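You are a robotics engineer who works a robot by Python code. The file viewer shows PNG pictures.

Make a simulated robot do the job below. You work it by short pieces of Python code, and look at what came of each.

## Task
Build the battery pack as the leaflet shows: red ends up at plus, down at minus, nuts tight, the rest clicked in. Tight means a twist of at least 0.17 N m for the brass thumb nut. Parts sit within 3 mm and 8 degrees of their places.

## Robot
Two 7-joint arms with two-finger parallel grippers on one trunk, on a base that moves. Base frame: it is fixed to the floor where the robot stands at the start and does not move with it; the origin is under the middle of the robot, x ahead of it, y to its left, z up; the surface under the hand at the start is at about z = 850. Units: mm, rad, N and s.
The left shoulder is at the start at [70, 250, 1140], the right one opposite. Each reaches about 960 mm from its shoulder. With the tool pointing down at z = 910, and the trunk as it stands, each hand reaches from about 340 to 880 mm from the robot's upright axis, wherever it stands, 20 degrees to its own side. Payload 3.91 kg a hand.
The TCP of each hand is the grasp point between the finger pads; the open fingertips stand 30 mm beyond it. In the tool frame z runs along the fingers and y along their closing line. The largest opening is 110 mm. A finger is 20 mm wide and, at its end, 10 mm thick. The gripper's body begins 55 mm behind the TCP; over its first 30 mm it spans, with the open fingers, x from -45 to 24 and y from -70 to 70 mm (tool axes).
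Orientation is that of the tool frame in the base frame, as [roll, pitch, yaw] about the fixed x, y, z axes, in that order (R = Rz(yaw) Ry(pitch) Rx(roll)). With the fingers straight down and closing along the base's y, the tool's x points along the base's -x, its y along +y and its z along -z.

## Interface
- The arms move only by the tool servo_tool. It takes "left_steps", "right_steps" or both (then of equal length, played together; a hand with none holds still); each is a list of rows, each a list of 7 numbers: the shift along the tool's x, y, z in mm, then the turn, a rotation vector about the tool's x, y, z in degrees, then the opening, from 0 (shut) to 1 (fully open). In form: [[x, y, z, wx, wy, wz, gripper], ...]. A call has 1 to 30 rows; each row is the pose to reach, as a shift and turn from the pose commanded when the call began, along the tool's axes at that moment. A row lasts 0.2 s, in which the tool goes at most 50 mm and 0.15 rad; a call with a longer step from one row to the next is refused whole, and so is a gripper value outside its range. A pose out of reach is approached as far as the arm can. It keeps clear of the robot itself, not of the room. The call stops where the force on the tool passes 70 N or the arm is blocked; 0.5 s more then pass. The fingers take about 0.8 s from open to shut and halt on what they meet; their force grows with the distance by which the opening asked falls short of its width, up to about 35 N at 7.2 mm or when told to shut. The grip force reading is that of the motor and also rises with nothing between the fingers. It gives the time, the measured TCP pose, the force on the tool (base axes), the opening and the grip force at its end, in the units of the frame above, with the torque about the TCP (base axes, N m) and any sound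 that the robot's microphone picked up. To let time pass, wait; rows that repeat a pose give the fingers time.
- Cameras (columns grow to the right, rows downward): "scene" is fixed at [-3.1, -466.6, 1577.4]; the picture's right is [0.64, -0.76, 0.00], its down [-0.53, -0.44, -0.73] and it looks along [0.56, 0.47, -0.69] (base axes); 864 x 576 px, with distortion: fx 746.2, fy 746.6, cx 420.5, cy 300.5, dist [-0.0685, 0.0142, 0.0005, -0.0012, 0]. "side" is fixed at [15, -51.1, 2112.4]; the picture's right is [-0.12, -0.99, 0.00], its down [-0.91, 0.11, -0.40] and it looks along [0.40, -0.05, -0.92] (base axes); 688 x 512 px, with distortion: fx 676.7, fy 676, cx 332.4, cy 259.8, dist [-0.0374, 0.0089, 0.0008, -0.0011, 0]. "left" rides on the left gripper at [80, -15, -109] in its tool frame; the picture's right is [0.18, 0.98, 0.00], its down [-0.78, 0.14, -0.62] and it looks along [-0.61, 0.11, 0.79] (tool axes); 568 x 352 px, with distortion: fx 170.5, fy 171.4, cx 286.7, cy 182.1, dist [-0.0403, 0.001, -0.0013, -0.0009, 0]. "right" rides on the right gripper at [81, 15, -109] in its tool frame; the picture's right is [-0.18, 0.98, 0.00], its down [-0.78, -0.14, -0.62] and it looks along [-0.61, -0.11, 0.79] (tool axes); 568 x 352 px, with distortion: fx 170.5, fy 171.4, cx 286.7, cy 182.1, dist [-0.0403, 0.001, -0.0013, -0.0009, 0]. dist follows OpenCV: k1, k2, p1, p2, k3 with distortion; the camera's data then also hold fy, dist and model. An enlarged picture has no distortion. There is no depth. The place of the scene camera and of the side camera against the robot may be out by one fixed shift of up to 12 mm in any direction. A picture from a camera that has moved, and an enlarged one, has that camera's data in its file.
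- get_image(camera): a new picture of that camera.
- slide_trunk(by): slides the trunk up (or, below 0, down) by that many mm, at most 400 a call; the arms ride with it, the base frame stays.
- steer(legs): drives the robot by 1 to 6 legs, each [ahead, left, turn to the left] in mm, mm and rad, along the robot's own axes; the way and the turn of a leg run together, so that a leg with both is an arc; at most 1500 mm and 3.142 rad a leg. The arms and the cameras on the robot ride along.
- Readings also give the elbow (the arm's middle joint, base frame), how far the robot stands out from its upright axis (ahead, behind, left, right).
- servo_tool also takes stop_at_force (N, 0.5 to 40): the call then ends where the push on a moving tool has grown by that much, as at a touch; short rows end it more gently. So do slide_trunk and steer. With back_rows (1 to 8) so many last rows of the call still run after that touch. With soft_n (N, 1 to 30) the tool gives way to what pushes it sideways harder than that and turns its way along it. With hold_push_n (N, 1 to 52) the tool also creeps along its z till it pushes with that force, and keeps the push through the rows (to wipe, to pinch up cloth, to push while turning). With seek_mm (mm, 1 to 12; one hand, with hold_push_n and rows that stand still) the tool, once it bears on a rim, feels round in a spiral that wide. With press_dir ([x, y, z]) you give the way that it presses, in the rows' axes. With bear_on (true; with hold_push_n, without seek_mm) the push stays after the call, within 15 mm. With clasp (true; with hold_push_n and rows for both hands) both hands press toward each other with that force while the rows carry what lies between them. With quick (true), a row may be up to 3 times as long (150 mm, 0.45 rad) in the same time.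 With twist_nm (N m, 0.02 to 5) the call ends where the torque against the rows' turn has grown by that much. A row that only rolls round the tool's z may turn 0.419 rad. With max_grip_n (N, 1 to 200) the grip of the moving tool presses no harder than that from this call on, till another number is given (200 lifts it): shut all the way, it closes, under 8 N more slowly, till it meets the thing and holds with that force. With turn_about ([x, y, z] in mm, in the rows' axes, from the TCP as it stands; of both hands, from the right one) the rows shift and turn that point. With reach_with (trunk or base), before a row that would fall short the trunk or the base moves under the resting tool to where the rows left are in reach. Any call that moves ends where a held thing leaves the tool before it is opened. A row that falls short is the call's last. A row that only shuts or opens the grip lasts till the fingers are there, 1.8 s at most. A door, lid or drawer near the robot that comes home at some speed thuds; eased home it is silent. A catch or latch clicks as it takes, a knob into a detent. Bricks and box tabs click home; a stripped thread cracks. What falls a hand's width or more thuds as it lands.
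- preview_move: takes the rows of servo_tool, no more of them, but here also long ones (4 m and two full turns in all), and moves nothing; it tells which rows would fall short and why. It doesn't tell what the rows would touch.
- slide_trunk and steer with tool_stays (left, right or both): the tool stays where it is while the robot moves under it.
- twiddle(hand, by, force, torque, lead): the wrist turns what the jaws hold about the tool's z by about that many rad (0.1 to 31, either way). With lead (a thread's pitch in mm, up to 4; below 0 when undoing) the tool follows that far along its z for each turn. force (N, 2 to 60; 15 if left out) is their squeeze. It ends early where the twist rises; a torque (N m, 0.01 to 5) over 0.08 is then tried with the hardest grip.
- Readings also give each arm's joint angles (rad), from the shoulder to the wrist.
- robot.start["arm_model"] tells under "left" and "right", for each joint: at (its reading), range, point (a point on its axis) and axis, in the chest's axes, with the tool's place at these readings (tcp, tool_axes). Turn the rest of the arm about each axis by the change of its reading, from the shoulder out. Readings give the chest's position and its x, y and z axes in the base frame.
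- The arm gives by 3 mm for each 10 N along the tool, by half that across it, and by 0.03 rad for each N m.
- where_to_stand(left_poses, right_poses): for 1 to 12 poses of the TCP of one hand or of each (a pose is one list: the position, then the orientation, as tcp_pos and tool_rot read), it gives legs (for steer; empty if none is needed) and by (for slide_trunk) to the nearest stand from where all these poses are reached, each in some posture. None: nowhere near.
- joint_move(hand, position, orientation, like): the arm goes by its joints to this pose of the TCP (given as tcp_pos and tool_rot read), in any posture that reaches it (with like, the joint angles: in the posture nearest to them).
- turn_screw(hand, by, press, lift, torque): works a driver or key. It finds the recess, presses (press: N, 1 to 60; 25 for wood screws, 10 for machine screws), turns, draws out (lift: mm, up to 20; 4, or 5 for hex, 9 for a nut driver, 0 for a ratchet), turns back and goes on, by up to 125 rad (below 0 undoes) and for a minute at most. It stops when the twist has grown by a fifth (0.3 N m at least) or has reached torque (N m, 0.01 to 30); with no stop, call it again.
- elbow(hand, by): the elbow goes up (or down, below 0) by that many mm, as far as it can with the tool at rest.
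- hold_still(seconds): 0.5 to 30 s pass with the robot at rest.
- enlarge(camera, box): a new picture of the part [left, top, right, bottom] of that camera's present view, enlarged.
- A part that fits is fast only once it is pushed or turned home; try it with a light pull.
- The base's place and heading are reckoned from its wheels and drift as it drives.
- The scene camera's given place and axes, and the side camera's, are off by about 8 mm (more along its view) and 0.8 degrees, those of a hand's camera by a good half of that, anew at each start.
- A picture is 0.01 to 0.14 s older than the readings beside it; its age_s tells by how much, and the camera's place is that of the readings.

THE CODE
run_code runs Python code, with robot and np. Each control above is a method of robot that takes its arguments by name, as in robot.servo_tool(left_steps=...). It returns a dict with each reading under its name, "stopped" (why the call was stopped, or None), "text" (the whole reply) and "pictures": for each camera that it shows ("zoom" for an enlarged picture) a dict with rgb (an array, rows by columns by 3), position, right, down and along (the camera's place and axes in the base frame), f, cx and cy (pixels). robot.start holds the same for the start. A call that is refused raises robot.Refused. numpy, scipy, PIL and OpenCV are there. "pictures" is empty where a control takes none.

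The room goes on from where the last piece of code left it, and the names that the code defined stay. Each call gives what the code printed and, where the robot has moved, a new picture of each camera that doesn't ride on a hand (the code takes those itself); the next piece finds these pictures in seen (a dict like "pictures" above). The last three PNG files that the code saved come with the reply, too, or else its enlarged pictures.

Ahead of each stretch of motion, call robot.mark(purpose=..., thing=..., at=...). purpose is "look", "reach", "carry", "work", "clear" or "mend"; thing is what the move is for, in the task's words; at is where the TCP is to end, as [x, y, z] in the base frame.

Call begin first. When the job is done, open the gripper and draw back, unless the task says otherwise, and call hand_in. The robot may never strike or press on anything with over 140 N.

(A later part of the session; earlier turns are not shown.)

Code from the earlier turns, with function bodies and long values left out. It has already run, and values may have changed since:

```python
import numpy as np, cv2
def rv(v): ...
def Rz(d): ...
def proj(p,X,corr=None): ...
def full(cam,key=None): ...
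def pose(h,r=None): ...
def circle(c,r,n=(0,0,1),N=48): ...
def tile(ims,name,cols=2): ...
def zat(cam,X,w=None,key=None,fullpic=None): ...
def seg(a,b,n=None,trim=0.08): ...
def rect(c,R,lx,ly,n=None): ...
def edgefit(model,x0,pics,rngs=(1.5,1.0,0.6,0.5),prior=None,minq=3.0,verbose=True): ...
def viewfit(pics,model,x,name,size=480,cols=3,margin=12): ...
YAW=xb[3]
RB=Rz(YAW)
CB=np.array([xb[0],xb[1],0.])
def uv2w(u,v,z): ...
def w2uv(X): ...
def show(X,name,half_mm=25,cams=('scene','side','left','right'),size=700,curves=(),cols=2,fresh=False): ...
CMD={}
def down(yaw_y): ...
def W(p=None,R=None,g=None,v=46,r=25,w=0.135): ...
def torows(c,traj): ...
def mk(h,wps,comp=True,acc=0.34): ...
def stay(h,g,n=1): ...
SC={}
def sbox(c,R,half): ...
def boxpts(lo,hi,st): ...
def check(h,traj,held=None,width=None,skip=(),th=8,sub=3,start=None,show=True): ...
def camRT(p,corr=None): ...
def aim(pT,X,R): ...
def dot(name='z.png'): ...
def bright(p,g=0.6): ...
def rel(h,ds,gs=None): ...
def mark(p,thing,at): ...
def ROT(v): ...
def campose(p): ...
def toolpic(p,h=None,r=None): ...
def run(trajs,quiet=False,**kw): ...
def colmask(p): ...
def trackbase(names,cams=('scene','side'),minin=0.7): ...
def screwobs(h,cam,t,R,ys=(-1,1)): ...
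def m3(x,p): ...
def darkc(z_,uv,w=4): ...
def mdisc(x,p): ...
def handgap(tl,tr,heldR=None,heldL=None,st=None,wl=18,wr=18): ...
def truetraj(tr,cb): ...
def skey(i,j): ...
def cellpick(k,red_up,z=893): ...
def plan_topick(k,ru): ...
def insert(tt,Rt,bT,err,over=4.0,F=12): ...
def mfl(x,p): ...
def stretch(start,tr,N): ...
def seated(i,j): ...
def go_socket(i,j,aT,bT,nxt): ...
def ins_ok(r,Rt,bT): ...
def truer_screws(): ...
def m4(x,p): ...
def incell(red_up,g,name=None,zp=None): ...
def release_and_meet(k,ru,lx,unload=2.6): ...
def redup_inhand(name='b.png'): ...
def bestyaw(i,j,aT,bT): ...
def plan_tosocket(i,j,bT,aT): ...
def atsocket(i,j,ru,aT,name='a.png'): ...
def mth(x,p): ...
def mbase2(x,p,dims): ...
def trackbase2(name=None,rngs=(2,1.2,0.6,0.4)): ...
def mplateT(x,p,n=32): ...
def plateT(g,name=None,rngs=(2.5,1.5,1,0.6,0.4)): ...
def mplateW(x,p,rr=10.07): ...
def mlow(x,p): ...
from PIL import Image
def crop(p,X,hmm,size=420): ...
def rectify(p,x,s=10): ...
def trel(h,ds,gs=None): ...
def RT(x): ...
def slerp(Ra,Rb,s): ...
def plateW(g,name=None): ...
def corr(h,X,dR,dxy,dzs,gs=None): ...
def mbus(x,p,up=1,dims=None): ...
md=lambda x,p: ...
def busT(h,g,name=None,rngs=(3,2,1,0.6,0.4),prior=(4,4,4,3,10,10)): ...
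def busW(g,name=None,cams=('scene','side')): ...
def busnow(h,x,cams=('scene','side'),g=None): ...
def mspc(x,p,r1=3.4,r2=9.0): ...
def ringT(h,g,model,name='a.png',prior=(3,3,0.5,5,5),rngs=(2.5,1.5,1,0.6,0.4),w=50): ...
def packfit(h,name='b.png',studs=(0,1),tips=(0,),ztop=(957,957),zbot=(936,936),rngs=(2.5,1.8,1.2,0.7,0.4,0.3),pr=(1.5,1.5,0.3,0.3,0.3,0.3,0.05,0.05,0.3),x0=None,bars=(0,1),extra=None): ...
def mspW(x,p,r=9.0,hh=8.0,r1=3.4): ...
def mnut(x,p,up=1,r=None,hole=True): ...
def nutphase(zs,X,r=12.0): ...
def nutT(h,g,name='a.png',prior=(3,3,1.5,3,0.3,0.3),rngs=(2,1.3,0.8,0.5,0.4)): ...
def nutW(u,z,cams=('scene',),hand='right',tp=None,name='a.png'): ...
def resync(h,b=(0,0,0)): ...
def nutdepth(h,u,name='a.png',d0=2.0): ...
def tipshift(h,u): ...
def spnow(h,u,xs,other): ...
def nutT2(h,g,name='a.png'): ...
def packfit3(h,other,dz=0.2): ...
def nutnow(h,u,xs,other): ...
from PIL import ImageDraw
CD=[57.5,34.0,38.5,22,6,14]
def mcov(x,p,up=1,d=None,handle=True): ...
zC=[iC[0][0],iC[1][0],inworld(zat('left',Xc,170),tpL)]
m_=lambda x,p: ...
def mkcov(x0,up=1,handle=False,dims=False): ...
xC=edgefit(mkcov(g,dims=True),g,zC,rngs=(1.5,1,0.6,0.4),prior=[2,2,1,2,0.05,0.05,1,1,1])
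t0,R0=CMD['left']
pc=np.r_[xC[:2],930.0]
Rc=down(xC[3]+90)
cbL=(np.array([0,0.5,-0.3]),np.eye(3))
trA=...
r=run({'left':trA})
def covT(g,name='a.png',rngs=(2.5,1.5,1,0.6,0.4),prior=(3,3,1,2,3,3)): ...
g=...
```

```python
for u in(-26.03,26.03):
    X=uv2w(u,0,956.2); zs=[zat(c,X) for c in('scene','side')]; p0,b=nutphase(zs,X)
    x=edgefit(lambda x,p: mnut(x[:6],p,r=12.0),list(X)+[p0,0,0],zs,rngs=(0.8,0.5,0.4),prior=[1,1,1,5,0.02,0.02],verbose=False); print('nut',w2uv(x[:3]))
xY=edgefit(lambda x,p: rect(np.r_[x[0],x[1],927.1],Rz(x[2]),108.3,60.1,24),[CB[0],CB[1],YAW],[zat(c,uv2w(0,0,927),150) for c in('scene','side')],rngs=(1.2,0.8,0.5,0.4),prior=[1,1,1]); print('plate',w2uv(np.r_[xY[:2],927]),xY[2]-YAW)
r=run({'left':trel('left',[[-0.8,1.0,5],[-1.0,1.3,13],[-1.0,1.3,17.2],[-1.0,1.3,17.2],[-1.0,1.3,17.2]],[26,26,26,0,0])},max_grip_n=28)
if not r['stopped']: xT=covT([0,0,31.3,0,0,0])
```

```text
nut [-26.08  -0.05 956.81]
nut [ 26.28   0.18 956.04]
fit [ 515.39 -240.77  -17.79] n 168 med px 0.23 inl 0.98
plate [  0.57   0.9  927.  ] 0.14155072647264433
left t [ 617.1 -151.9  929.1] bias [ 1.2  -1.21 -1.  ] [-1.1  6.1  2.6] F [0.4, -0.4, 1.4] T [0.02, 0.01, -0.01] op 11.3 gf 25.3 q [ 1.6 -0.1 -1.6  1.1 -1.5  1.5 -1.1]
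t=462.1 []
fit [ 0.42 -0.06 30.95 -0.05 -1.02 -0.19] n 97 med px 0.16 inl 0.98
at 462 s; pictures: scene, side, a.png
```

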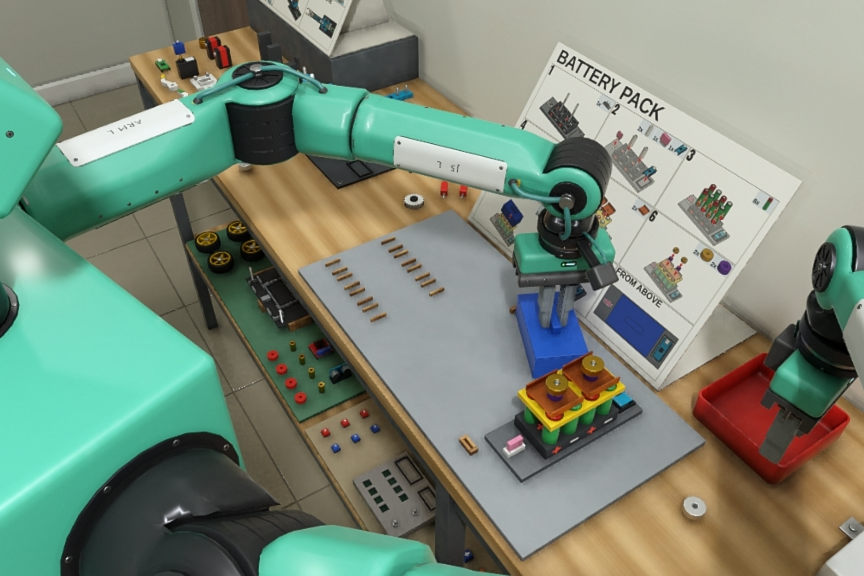

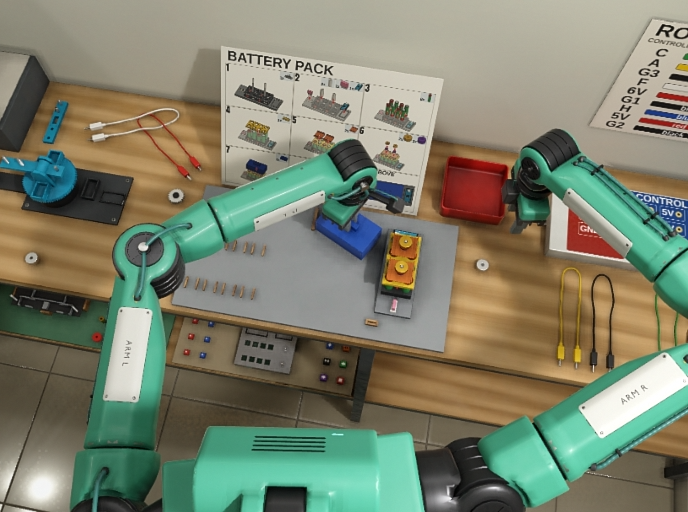

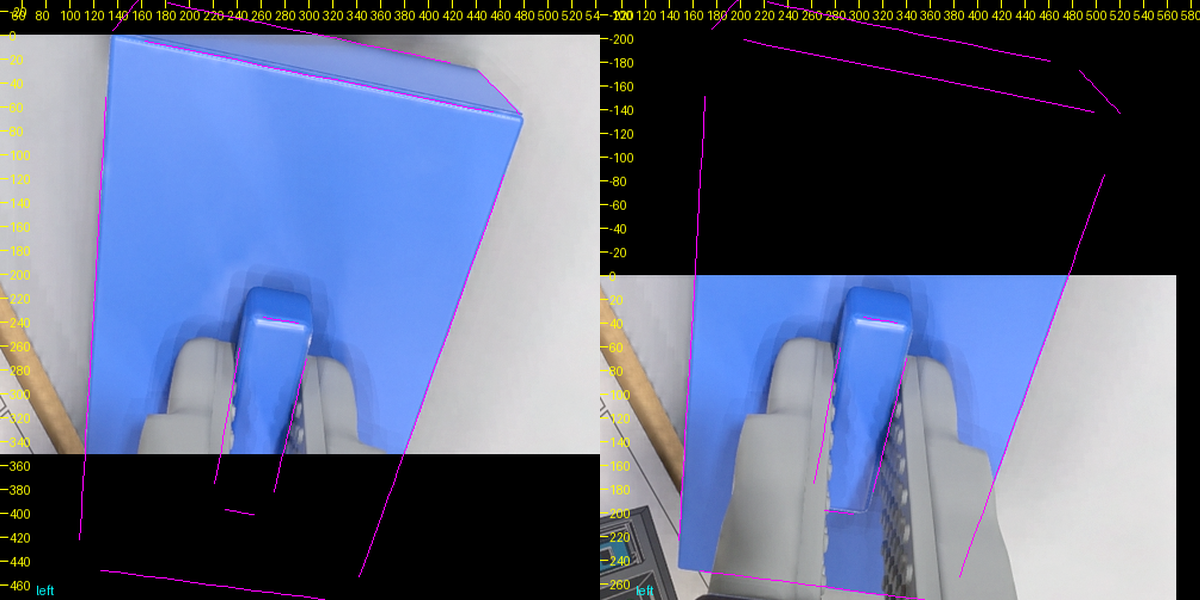

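```python
ims=[]
for c in('scene','side'):
    for u in(-26.03,26.03):
        X=uv2w(u,0,952); zz=[zat(c,X) for k in range(3)]; z=dict(zz[0]); z['rgb']=np.mean([q['rgb'] for q in zz],0).astype(np.uint8)
        Rc_,tc_=camRT(z); dep=((X-tc_)@Rc_)[2]; h=17*z['f']/dep; u0,v0=proj(z,X); S=600
        im=Image.fromarray(bright(z,0.7)['rgb']).transform((S,S),Image.EXTENT,(u0+0.5-h,v0+0.5-h,u0+0.5+h,v0+0.5+h),Image.BICUBIC); d=ImageDraw.Draw(im)
        for cv,col in((circle(uv2w(u,0,957.8),2),'magenta'),(circle(uv2w(u,0,956.8),3.75),'cyan'),(circle(uv2w(u,0,956.4),12.42),'cyan'),(circle(uv2w(u,0,947.8),12.42),'red')):
            q=(proj(z,cv)-[u0-h,v0-h])*S/(2*h)
            for a in q[::2]: d.ellipse([a[0]-1,a[1]-1,a[0]+1,a[1]+1],fill=col)
        ims.append(im)
tile(ims,'a.png',2)
```

```text
at 462 s; pictures: a.png
```

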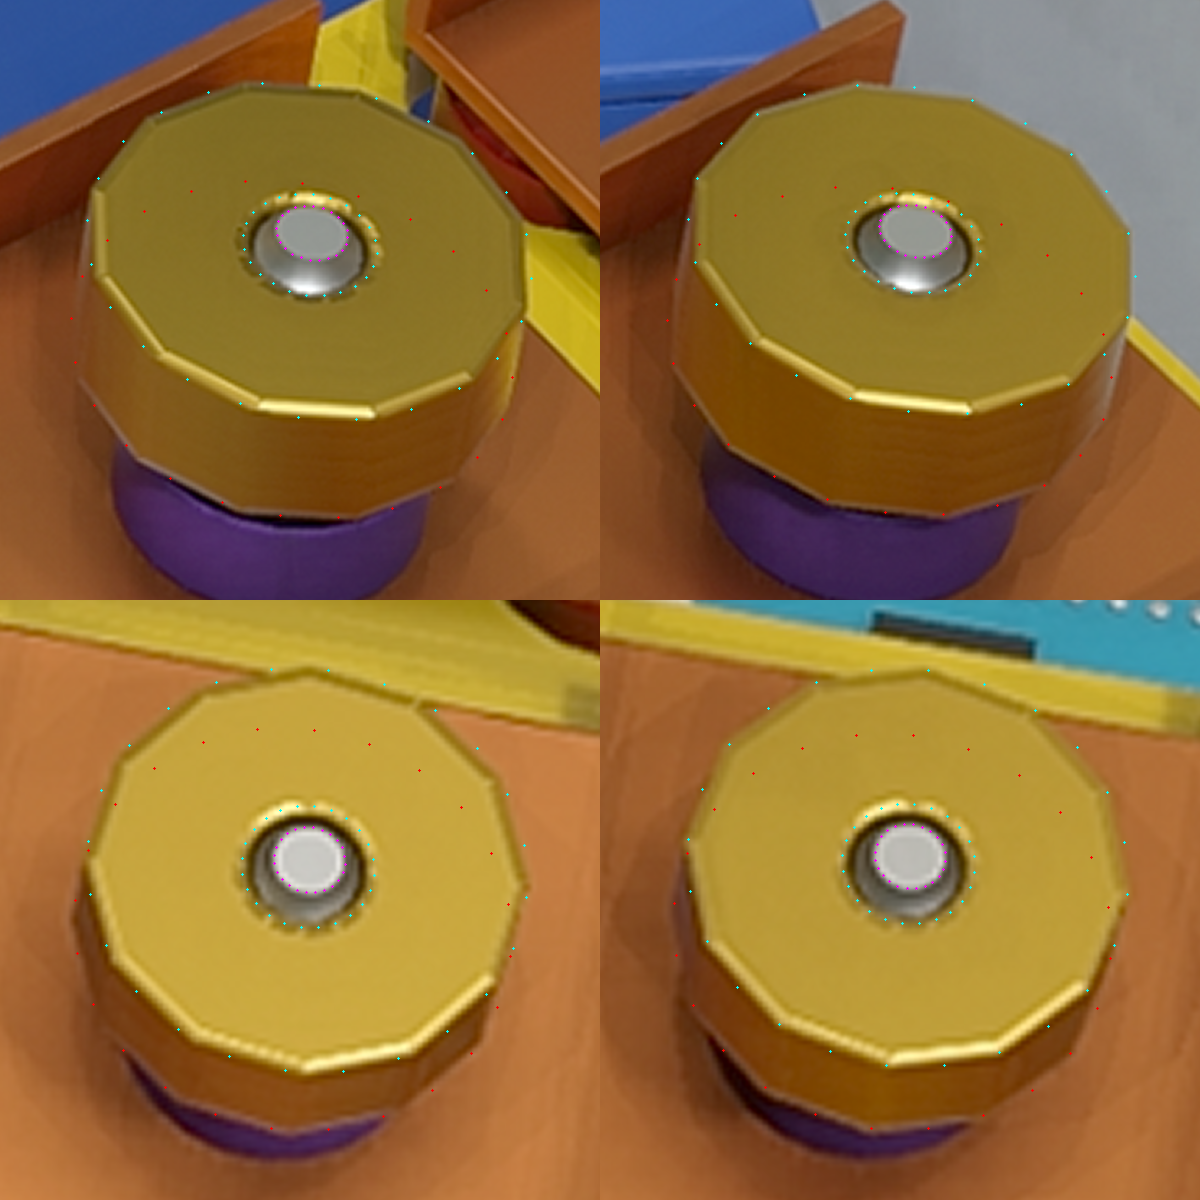

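```python
SC.pop('cover',None); SC.pop('handle',None); SC['yellow']=sbox(np.r_[xY[:2],923.5],Rz(xY[2]),[54.1,30,3.5])
t0,R0=CMD['left']; RpT=Rz(xT[3]); Rh=down(YAW+0.07+90)@RpT.T
ph=aim(xT[:3],uv2w(0.35,0.55,931+39.3),Rh); print(ph)
B=boxpts([-58,-34,0],[58,34,39.3],3); B=B[(np.abs(B[:,0])>55)|(np.abs(B[:,1])>31)|(B[:,2]<2)]; held=B@RpT.T+xT[:3]
cbL=(np.array([0.3,-1.0,-0.3]),ROT([-1,3,1])); tt=t0+[1,-1,-0.8]
pre=rel('left',[[0,0,2],[0,0,10]]); C0=CMD['left']; CMD['left']=(pre[-1][0],pre[-1][1])
trA=pre+mk('left',[W(np.r_[tt[:2],1042],slerp(R0,Rh,0.1),None,v=36,r=26),W(np.r_[ph[:2],1044],Rh,None,v=36,r=9),W(ph+[0,0,10],Rh,None,v=18,r=3),W(ph,Rh,None,v=10)],comp=cbL); CMD['left']=C0
print(len(trA),[(np.round(t,0).tolist(),round(float(np.degrees(np.arctan2(R[1,1],R[0,1]))))) for t,R,g in trA]); check('left',truetraj(trA,cbL),held=held,width=12,start=(tt,R0,0))
print(robot.preview_move(left_steps=torows(CMD['left'],trA))['text']); dot()
```

```text
[ 515.49 -241.11 1001.25]
17 [([616.0, -151.0, 932.0], 136), ([616.0, -151.0, 940.0], 136), ([616.0, -151.0, 948.0], 135), ([616.0, -151.0, 970.0], 134), ([616.0, -151.0, 1004.0], 132), ([613.0, -154.0, 1035.0], 128), ([600.0, -165.0, 1043.0], 120), ([587.0, -177.0, 1043.0], 113), ([574.0, -189.0, 1043.0], 105), ([560.0, -200.0, 1043.0], 98), ([547.0, -212.0, 1044.0], 90), ([534.0, -224.0, 1044.0], 82), ([522.0, -234.0, 1044.0], 76), ([515.0, -240.0, 1038.0], 72), ([515.0, -240.0, 1021.0], 72), ([515.0, -240.0, 1008.0], 72), ([515.0, -240.0, 1002.0], 72)]
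clear left 17 rows: [((-0.2, 0), ('held', 'mat')), ((1.6, 0), ('held', 'wood')), ((4.0, 16), ('held', 'yellow')), ((4.3, 16), ('held', 'c_k1r')), ((4.3, 16), ('held', 'c_k2r')), ((4.3, 16), ('held', 'c_k3r')), ((4.4, 16), ('held', 'c_k0r')), ((5.4, 16), ('held', 'c_k0l')), ((5.4, 16), ('held', 'c_k1l')), ((5.4, 16), ('held', 'c_k2l')), ((5.5, 16), ('held', 'c_k3l')), ((6.2, 15), ('held', 'busL')), ((6.3, 16), ('held', 'busR'))]
every row is in reach
at 462 s; pictures: scene, side, z.png
```

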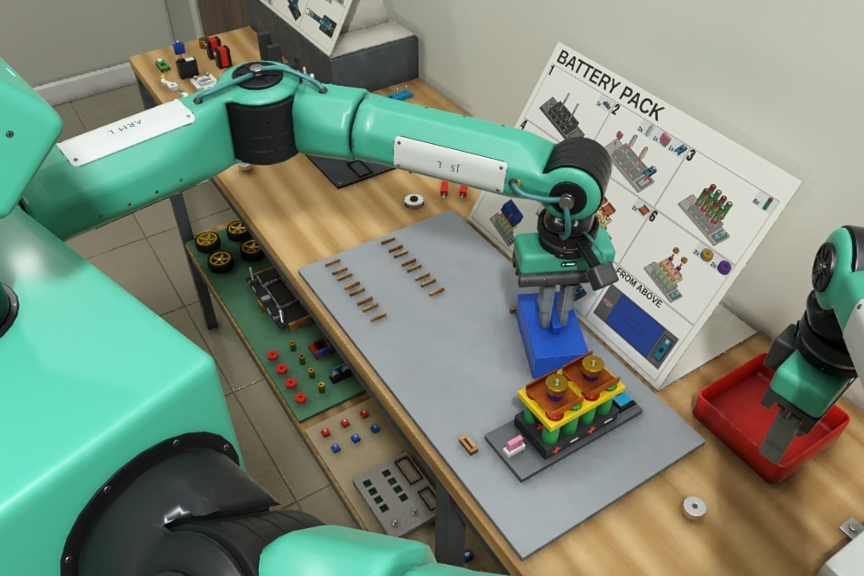

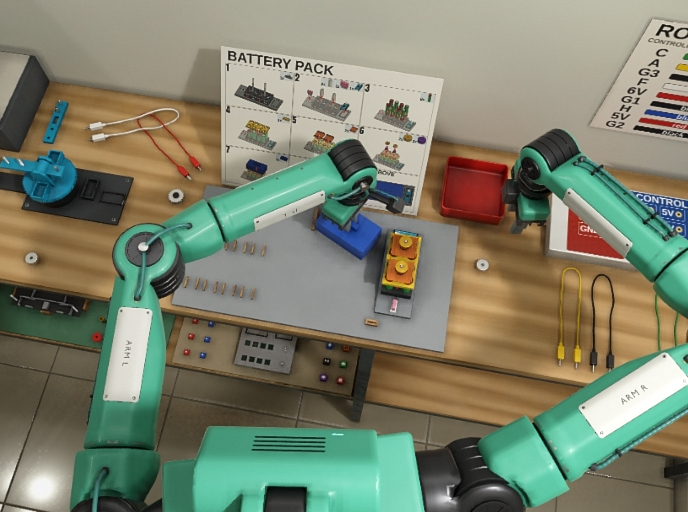

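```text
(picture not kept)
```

```python
ph2=ph+[0,0,31]
CMD['left']=(pre[-1][0],pre[-1][1])
trA=pre+mk('left',[W(np.r_[tt[:2],1042],slerp(R0,Rh,0.1),None,v=36,r=26),W(np.r_[ph[:2],1042],Rh,None,v=36,r=8),W(ph2,Rh,None,v=12)],comp=cbL); CMD['left']=C0
check('left',truetraj(trA,cbL),held=held,width=12,start=(tt,R0,0))
mark('carry','cover',ph-[0,0,10])
r=run({'left':trA})
def covW(g,name='b.png',rngs=(2.5,1.5,1,0.6,0.4)):
    zs=[zat(c,np.array(g[:3])-[0,0,22],150) for c in('scene','side')]; m=mkcov(g)
    x=edgefit(m,list(g),zs,rngs=rngs,prior=[3,3,2,2,8,8])
    if name: viewfit(zs,m,x,name,700,2,margin=70)
    print('uv',w2uv(x[:3]),'dyaw %.2f'%(x[3]-YAW)); return x
if not r['stopped']:
    xT2=covT(xT,name=None); t,R=pose('left'); xH=covW(np.r_[t+R@xT2[:3],YAW,0,0]); print('reading says',w2uv(t+R@xT2[:3]))
```

```text
clear left 15 rows: [((-0.2, 0), ('held', 'mat')), ((1.6, 0), ('held', 'wood'))]
left t [ 514.2 -239.4 1030.7] bias [-0.99  0.71 -1.85] [-0.7 -4.5 -3.9] F [-1.1, 0.5, 0.4] T [0.05, -0.02, 0.03] op 11.3 gf 25.3 q [ 1.7 -0.3 -1.5  1.2 -1.5  1.6 -2. ]
t=465.5 []
fit [  1.12  -0.1   30.8    0.05  -1.52 -21.29] n 103 med px 0.28 inl 0.96
fit [ 514.32 -240.43 1000.96  -18.62   34.16  -25.67] n 198 med px 0.54 inl 0.85
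uv [  -0.56    0.9  1000.96] dyaw -0.68
reading says [ -1.89   1.82 999.89]
at 465 s; pictures: scene, side, b.png
```

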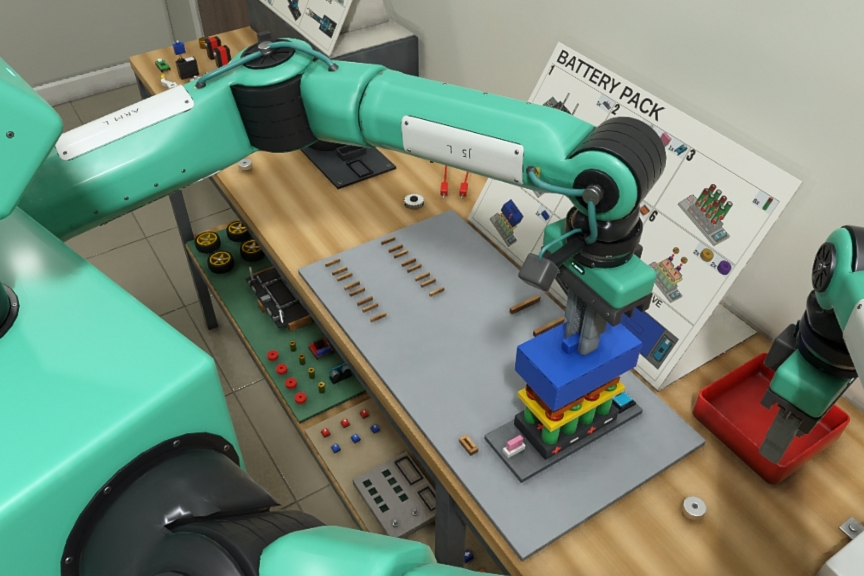

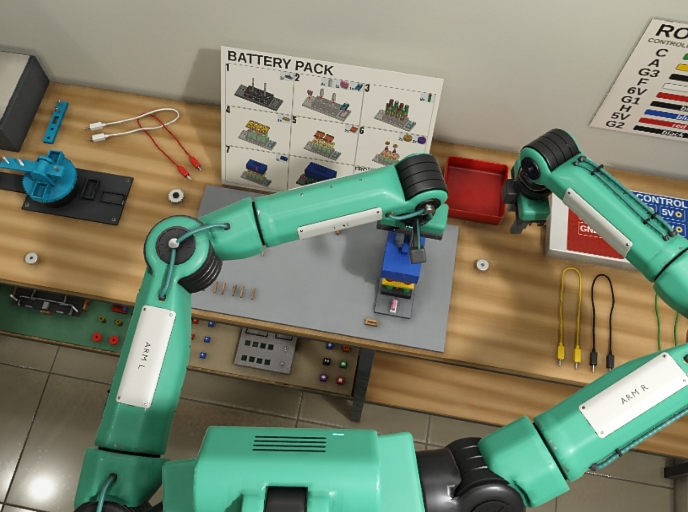

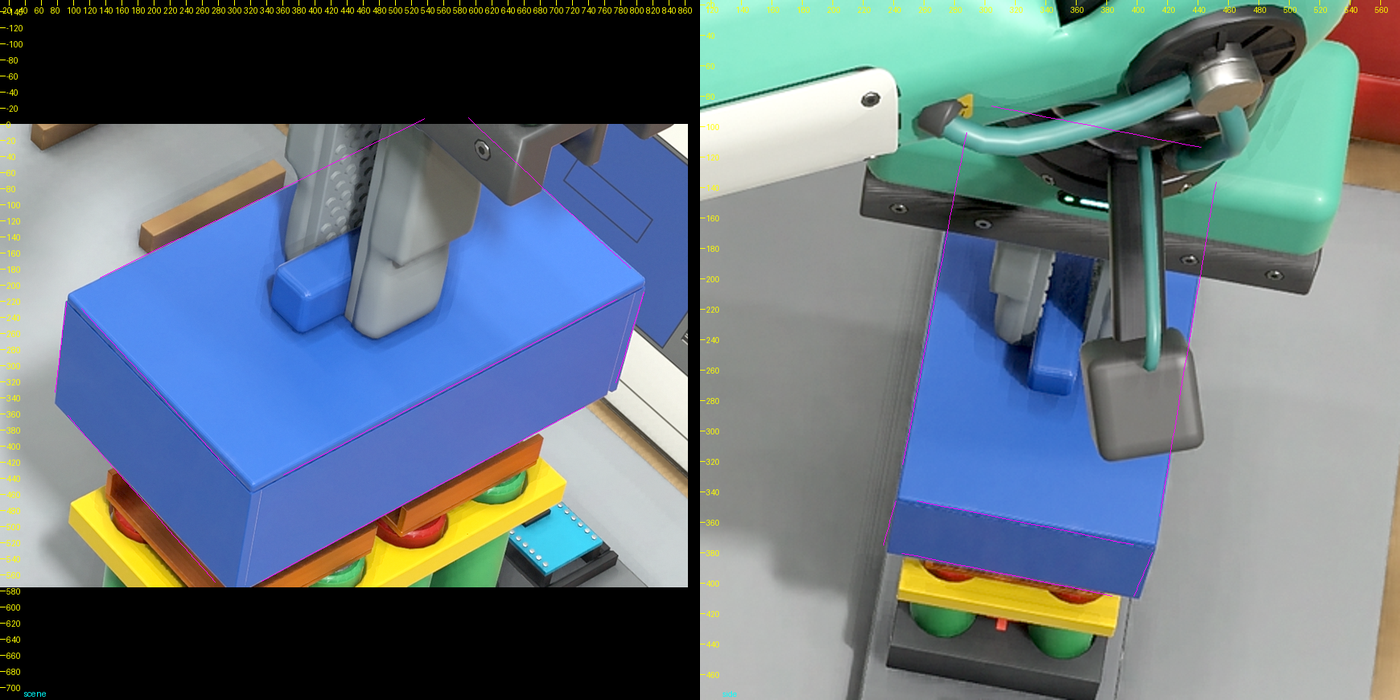

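```python
def bluepic(p):
    im=p['rgb'].astype(np.float32)+4; b=np.clip((im[...,2]/np.maximum(im[...,0],im[...,1])-1.12)/0.3,0,1)
    q=dict(p); q['rgb']=np.repeat((b*200+20).astype(np.uint8)[...,None],3,2); return q
def mksil(x0,up=1,dims=False):
    def m(x,p):
        a,b,h=list(x[6:9]) if dims else CD[:3]; c=np.array(x[:3]); R=RT(x); P=lambda i,j,k: c+R@[i,j,k*up]
        cam=(camRT(p)[1]-np.array(x0[:3]))@RT(x0); A,B=CD[0],CD[1]; cv=[]
        for s in(-1,1):
            k=-h if s*cam[1]>B else -0.3; cv.append(seg(P(-a,s*b,k),P(a,s*b,k),30,0.04))
            k=-h if s*cam[0]>A else -0.3; cv.append(seg(P(s*a,-b,k),P(s*a,b,k),20,0.04))
            for e in(-1,1):
                if (s*cam[0]>A)!=(e*cam[1]>B): cv.append(seg(P(s*a,e*b,0),P(s*a,e*b,-h),14))
        return cv
    return m
def covW(g,name='b.png',rngs=(2.5,1.5,1,0.6,0.4),dims=False):
    zs=[zat(c,np.array(g[:3])-[0,0,25],185) for c in('scene','side')]; m=mksil(g,dims=dims)
    x=edgefit(m,list(g[:6])+(CD[:3] if dims else []),[bluepic(z) for z in zs],rngs=rngs,prior=[3,3,2,2,8,8]+([1,1,1] if dims else []))
    if name: viewfit(zs,m,x,name,750,2,margin=50)
    print('uv',w2uv(x[:3]),'rim centre',w2uv(x[:3]-RT(x)[:,2]*(x[8] if dims else CD[2])),'dyaw %.2f'%(x[3]-YAW)); return x
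xH=covW(np.r_[uv2w(-0.8,1,1000.5),YAW,0,0],dims=True)
xH0=covW(np.r_[uv2w(-0.8,1,1000.5),YAW,0,0],name=None)
# the same on the mat, as a check of the model
xx=edgefit(mksil(xC,dims=True),list(xC[:6])+CD[:3],[bluepic(z) for z in zC],rngs=(1.5,1,0.6,0.4),prior=[2,2,1,2,8,8,1,1,1])
```

```text
fit [ 514.49 -240.07 1001.64  -18.14    5.61  -12.35   58.12   34.12   38.94] n 167 med px 0.16 inl 1.0
uv [  -0.5     1.28 1001.64] rim centre [ -0.02   1.5  962.7 ] dyaw -0.20
fit [ 514.24 -240.29 1001.93  -18.08   12.43   -8.46] n 166 med px 0.37 inl 0.95
uv [  -0.68    1.   1001.93] rim centre [ -0.34   1.49 962.64] dyaw -0.15
fit [ 615.98 -151.77  897.88   45.84   -5.98   -6.1    58.14   34.     39.31] n 327 med px 0.22 inl 1.0
at 465 s; pictures: b.png
```

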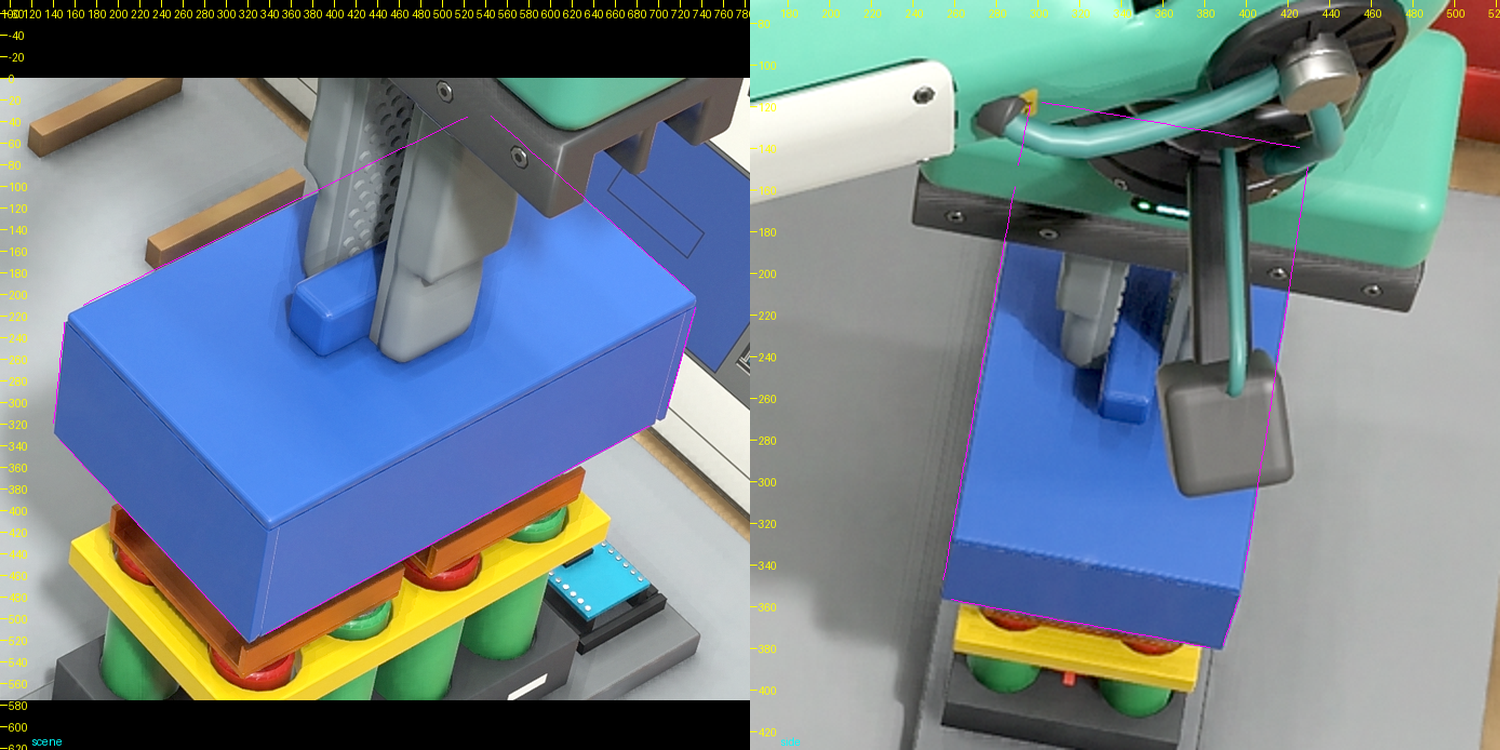

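```python
CD[:3]=[58.1,34.05,39.0]
rim=xH[:3]-RT(xH)[:,2]*39; dR=Rz(YAW+0.1)@(Rz(xH[3])@rv(np.array([3,-8,0])/1000)).T
dxy=(uv2w(0.5,0.75,0)-rim)[:2]
r=run({'left':corr('left',rim,dR,dxy,[-3,-8,-13,-18,-23,-28,-31.5,-33.3])},stop_at_force=3)
t,R=pose('left'); xH=covW(np.r_[uv2w(0.3,0.7,t[2]-29.3),YAW,0,0])
```

```text
left t [ 517.7 -240.5  998.9] bias [ 1.65  0.45 -0.35] [-0.9 -1.2 -1.2] F [-0.1, 0.0, 0.1] T [0.02, -0.05, 0.0] op 11.3 gf 24.8 q [ 1.7 -0.3 -1.5  1.2 -1.5  1.6 -2. ]
t=467.4 []
fit [ 516.03 -241.48  968.26  -17.57    2.34    2.92] n 179 med px 0.23 inl 1.0
uv [  1.39   0.41 968.26] rim centre [  1.28   0.5  929.26] dyaw 0.36
at 467 s; pictures: scene, side, b.png
```

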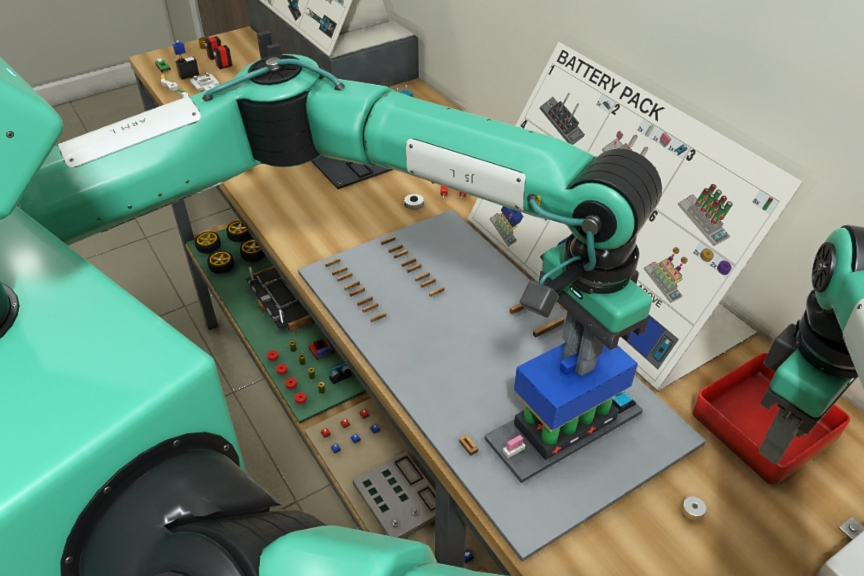

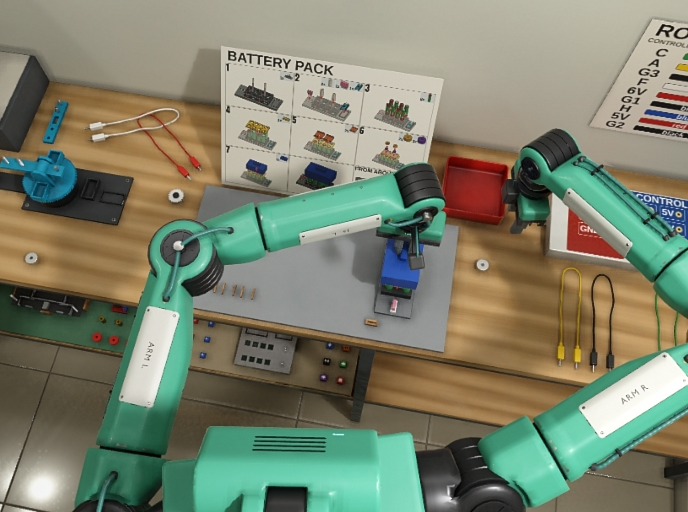

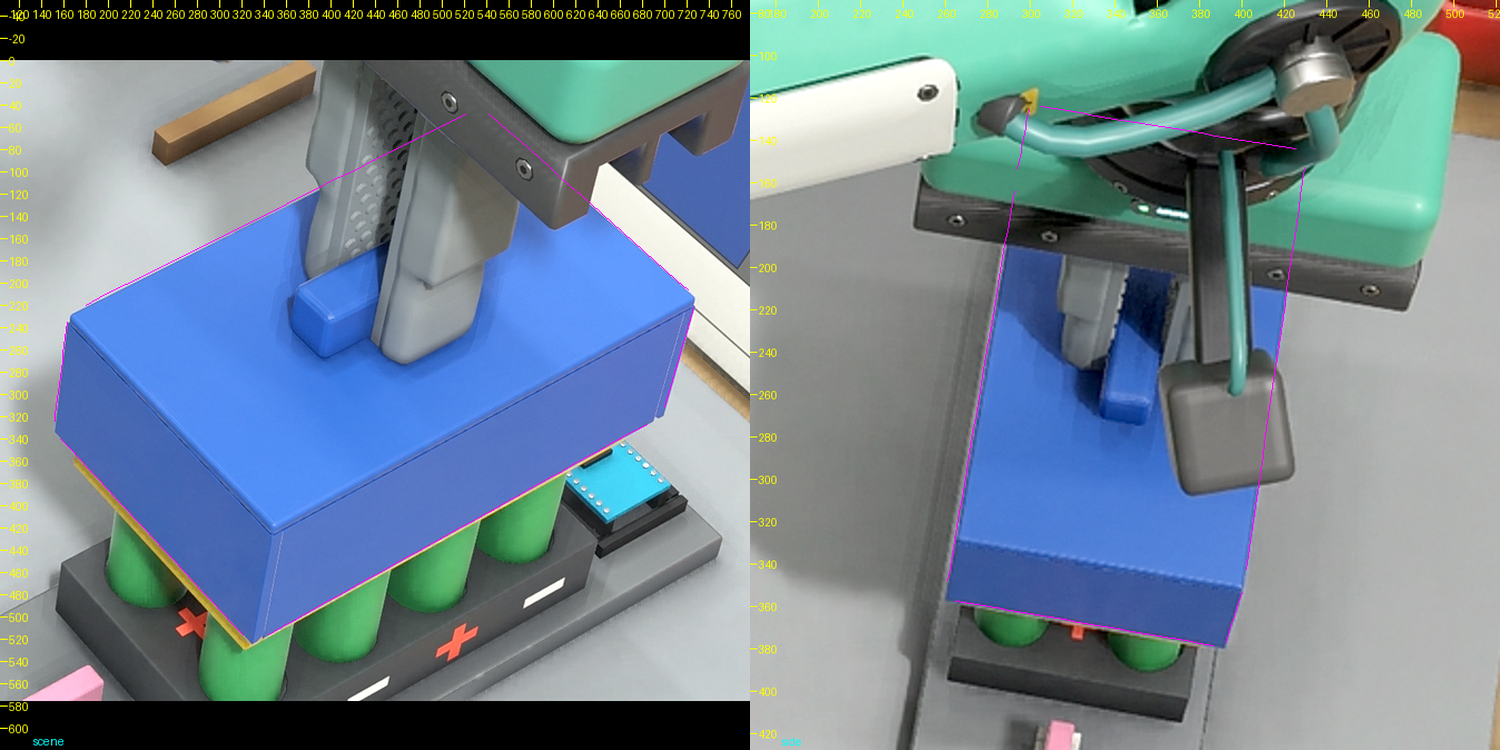

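```python
rim=xH[:3]-RT(xH)[:,2]*39
dxy=(uv2w(0.35,0.6,0)-rim)[:2]; z0=pose('left')[0][2]
r=run({'left':corr('left',rim,Rz(-0.25),dxy,[-0.5,-1.8,-3.5,-5.5,-7.5,-9.5,-11.5,-13.5])},stop_at_force=4)
print('went down',z0-pose('left')[0][2])
t,R=pose('left'); xH=covW(np.r_[uv2w(0.3,0.6,t[2]-30.6),YAW,0,0])
```

```text
left t [ 515.5 -242.1  991.1] bias [ 0.3  -1.52 -1.04] [ 1.   1.3 -2.8] F [2.8, -0.5, -2.3] T [-0.02, -0.07, -0.04] op 11.3 gf 25.4 q [ 1.7 -0.3 -1.6  1.2 -1.5  1.6 -2. ]
t=469.3 ['heard: snap', "stopped in row 7 (left hand): the force on the tool changed by as much as was asked; the commanded pose now lies on the row's line, as far along as the tool got"]
went down 7.7999999999999545
fit [ 514.66 -241.45  960.6   -18.08    5.16    1.35] n 179 med px 0.22 inl 0.99
uv [  0.08   0.03 960.6 ] rim centre [  0.03   0.23 921.6 ] dyaw -0.15
at 469 s; pictures: scene, side, b.png
```

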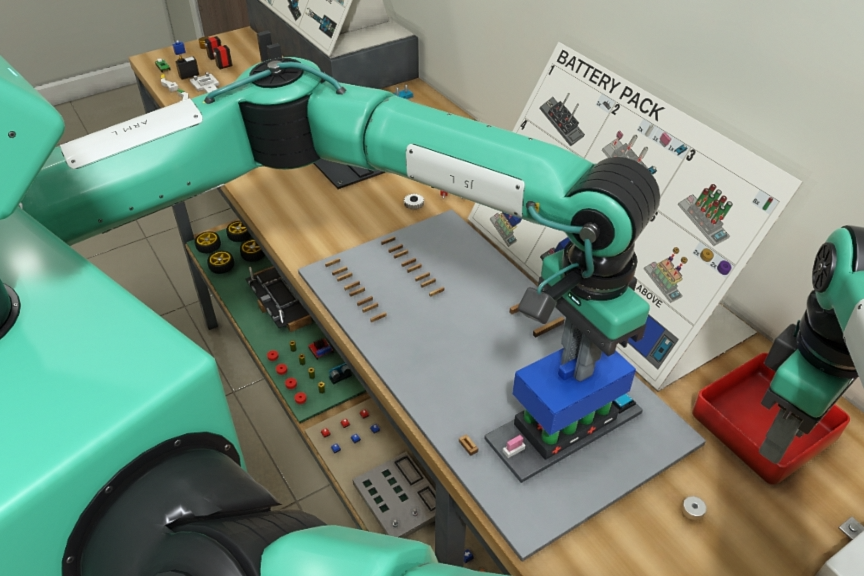

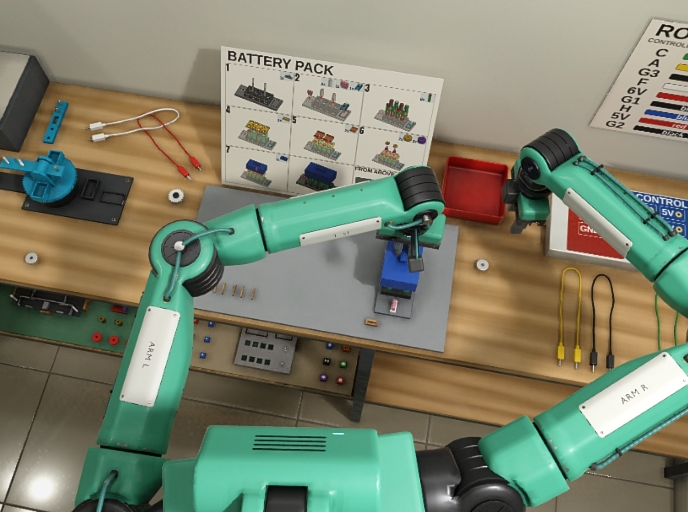

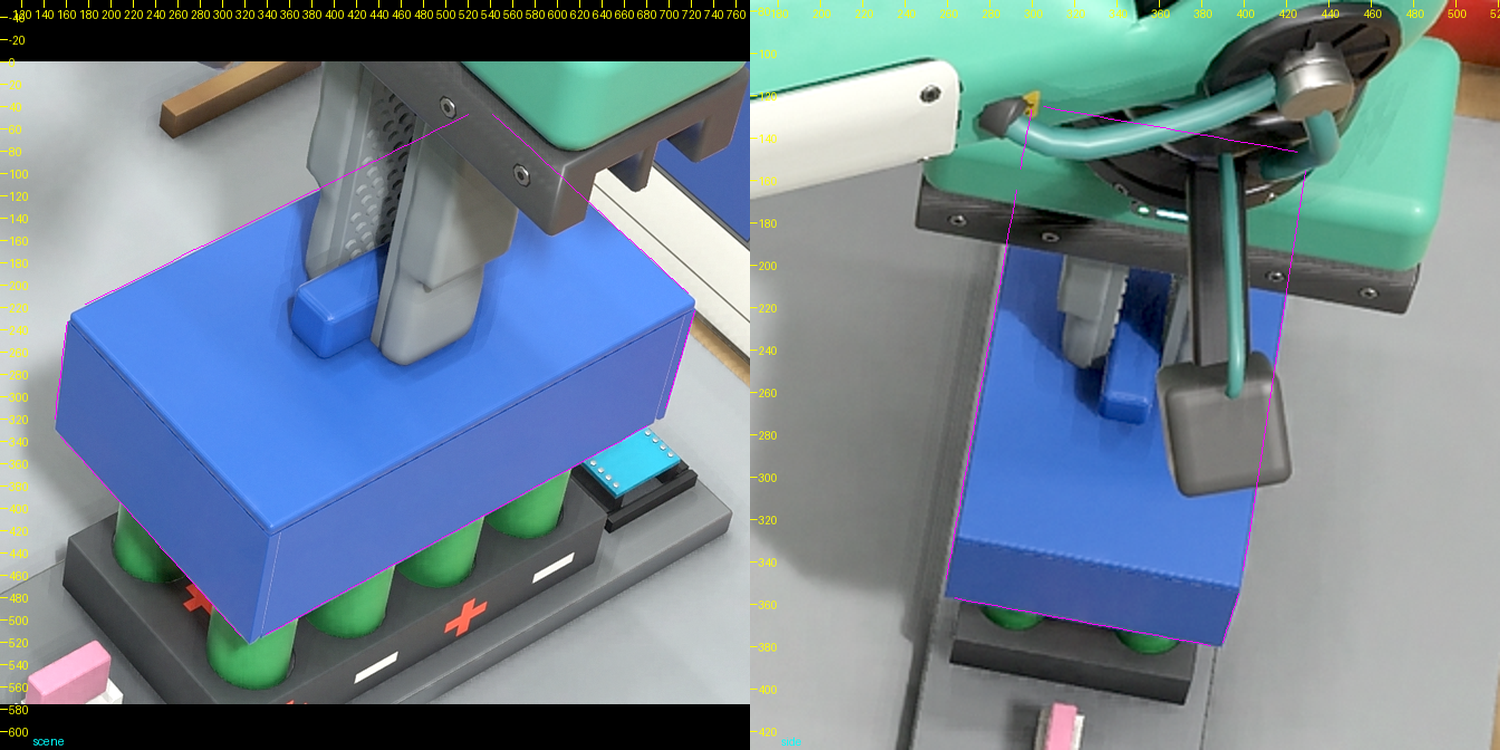

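```python
mark('work','cover',pose('left')[0])
r=run({'left':rel('left',[[0.3,0,1.4],[0.3,0,1.4],[0.3,0,1.4]])})
print(r.get('left_mean force')); xH2=covW(np.r_[uv2w(0,0,960.8),YAW,0,0],name=None); trackbase2(); dot()
```

```text
left t [ 515.5 -242.1  991.1] bias [-0.   -1.52 -2.44] [ 3.   0.6 -4.8] F [2.0, 2.0, -3.9] T [0.01, -0.07, 0.02] op 11.3 gf 25.6 q [ 1.7 -0.3 -1.6  1.2 -1.5  1.6 -2. ]
t=470.0 []
[0.75, 2.98, -4.85]
fit [ 514.65 -241.48  960.6   -18.09    5.47    1.46] n 179 med px 0.21 inl 0.98
uv [  0.08  -0.   960.6 ] rim centre [  0.02   0.21 921.6 ] dyaw -0.15
fit [ 514.56 -241.45  -17.98] n 247 med px 0.37 inl 0.98
base moved [-0.01  0.   -0.04]
at 470 s; pictures: scene, side, z.png
```

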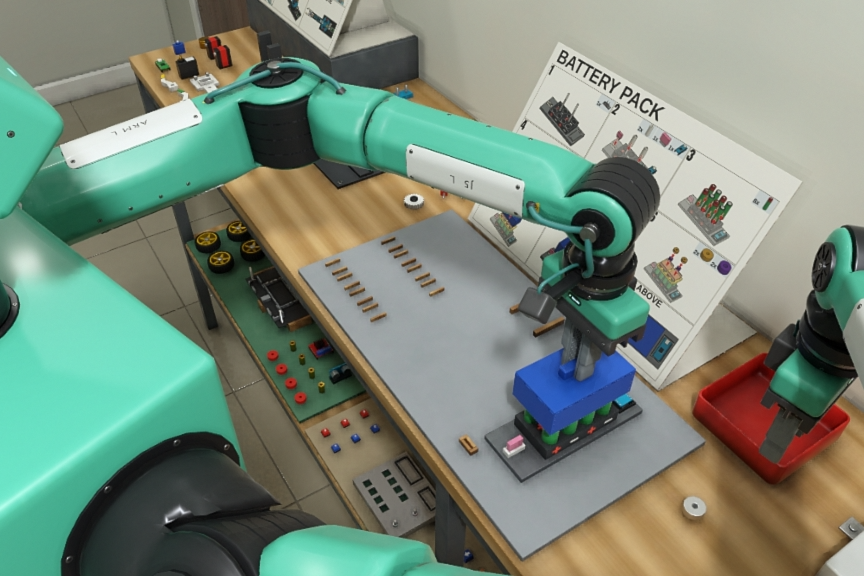

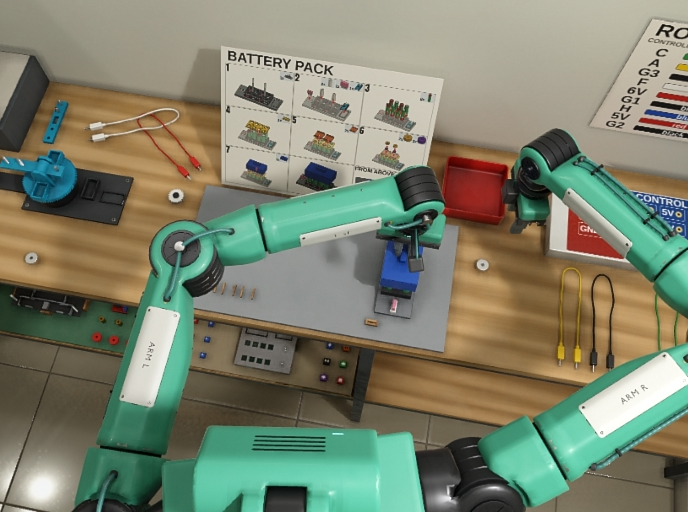

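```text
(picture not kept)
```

```python
SC['cover']=sbox(uv2w(0,0,941.1),RB,[58,34,19.5]); SC['handle']=sbox(uv2w(0,0,967.6),RB,[22,6,7])
t0,R0=CMD['left']; parkL=np.array([520,-50,1075.])
mark('clear','cover',parkL)
r=run({'left':stay('left',34,1)},quiet=True); print(r['stopped'],r['left_opening'])
if r['left_opening']>28:
    trA=mk('left',[W(t0+[0,0,45],R0,45,v=26,r=18),W(parkL,R0,70,v=44)],comp=(np.zeros(3),np.eye(3)))
    check('left',trA,start=(t0,R0,34))
    r=run({'left':trA},max_grip_n=200)
    trackbase2(); xF=covW(np.r_[uv2w(0,0,960.6),YAW,0,0],name=None)
    i=show(uv2w(0,0,905),'a.png',half_mm=112,cams=('scene','side'),fresh=True,size=900)
    i=show(uv2w(0,0,905),'b.png',half_mm=112,cams=('left','right'),fresh=True,size=800)
```

```text
None 34.1
clear left 9 rows: [((5.1, 0), ('fing', 'cover'))]
left t [ 521.8  -50.6 1074.6] bias [ 1.8 -0.6 -0.4] [-8.8  0.3 -4.8] F [-0.3, -0.7, 0.3] T [-0.01, 0.03, -0.01] op 69.0 gf 0.1 q [ 1.7  0.2 -1.4  1.6 -1.4  1.7 -2. ]
t=473.3 []
fit [ 514.54 -241.46  -17.95] n 240 med px 0.32 inl 1.0
base moved [-0.02 -0.02  0.03]
fit [ 514.69 -241.49  960.56  -18.03    6.01    3.06] n 256 med px 0.22 inl 0.99
uv [  0.15   0.02 960.56] rim centre [  0.03   0.26 921.56] dyaw -0.08
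at 473 s; pictures: scene, side, b.png
```

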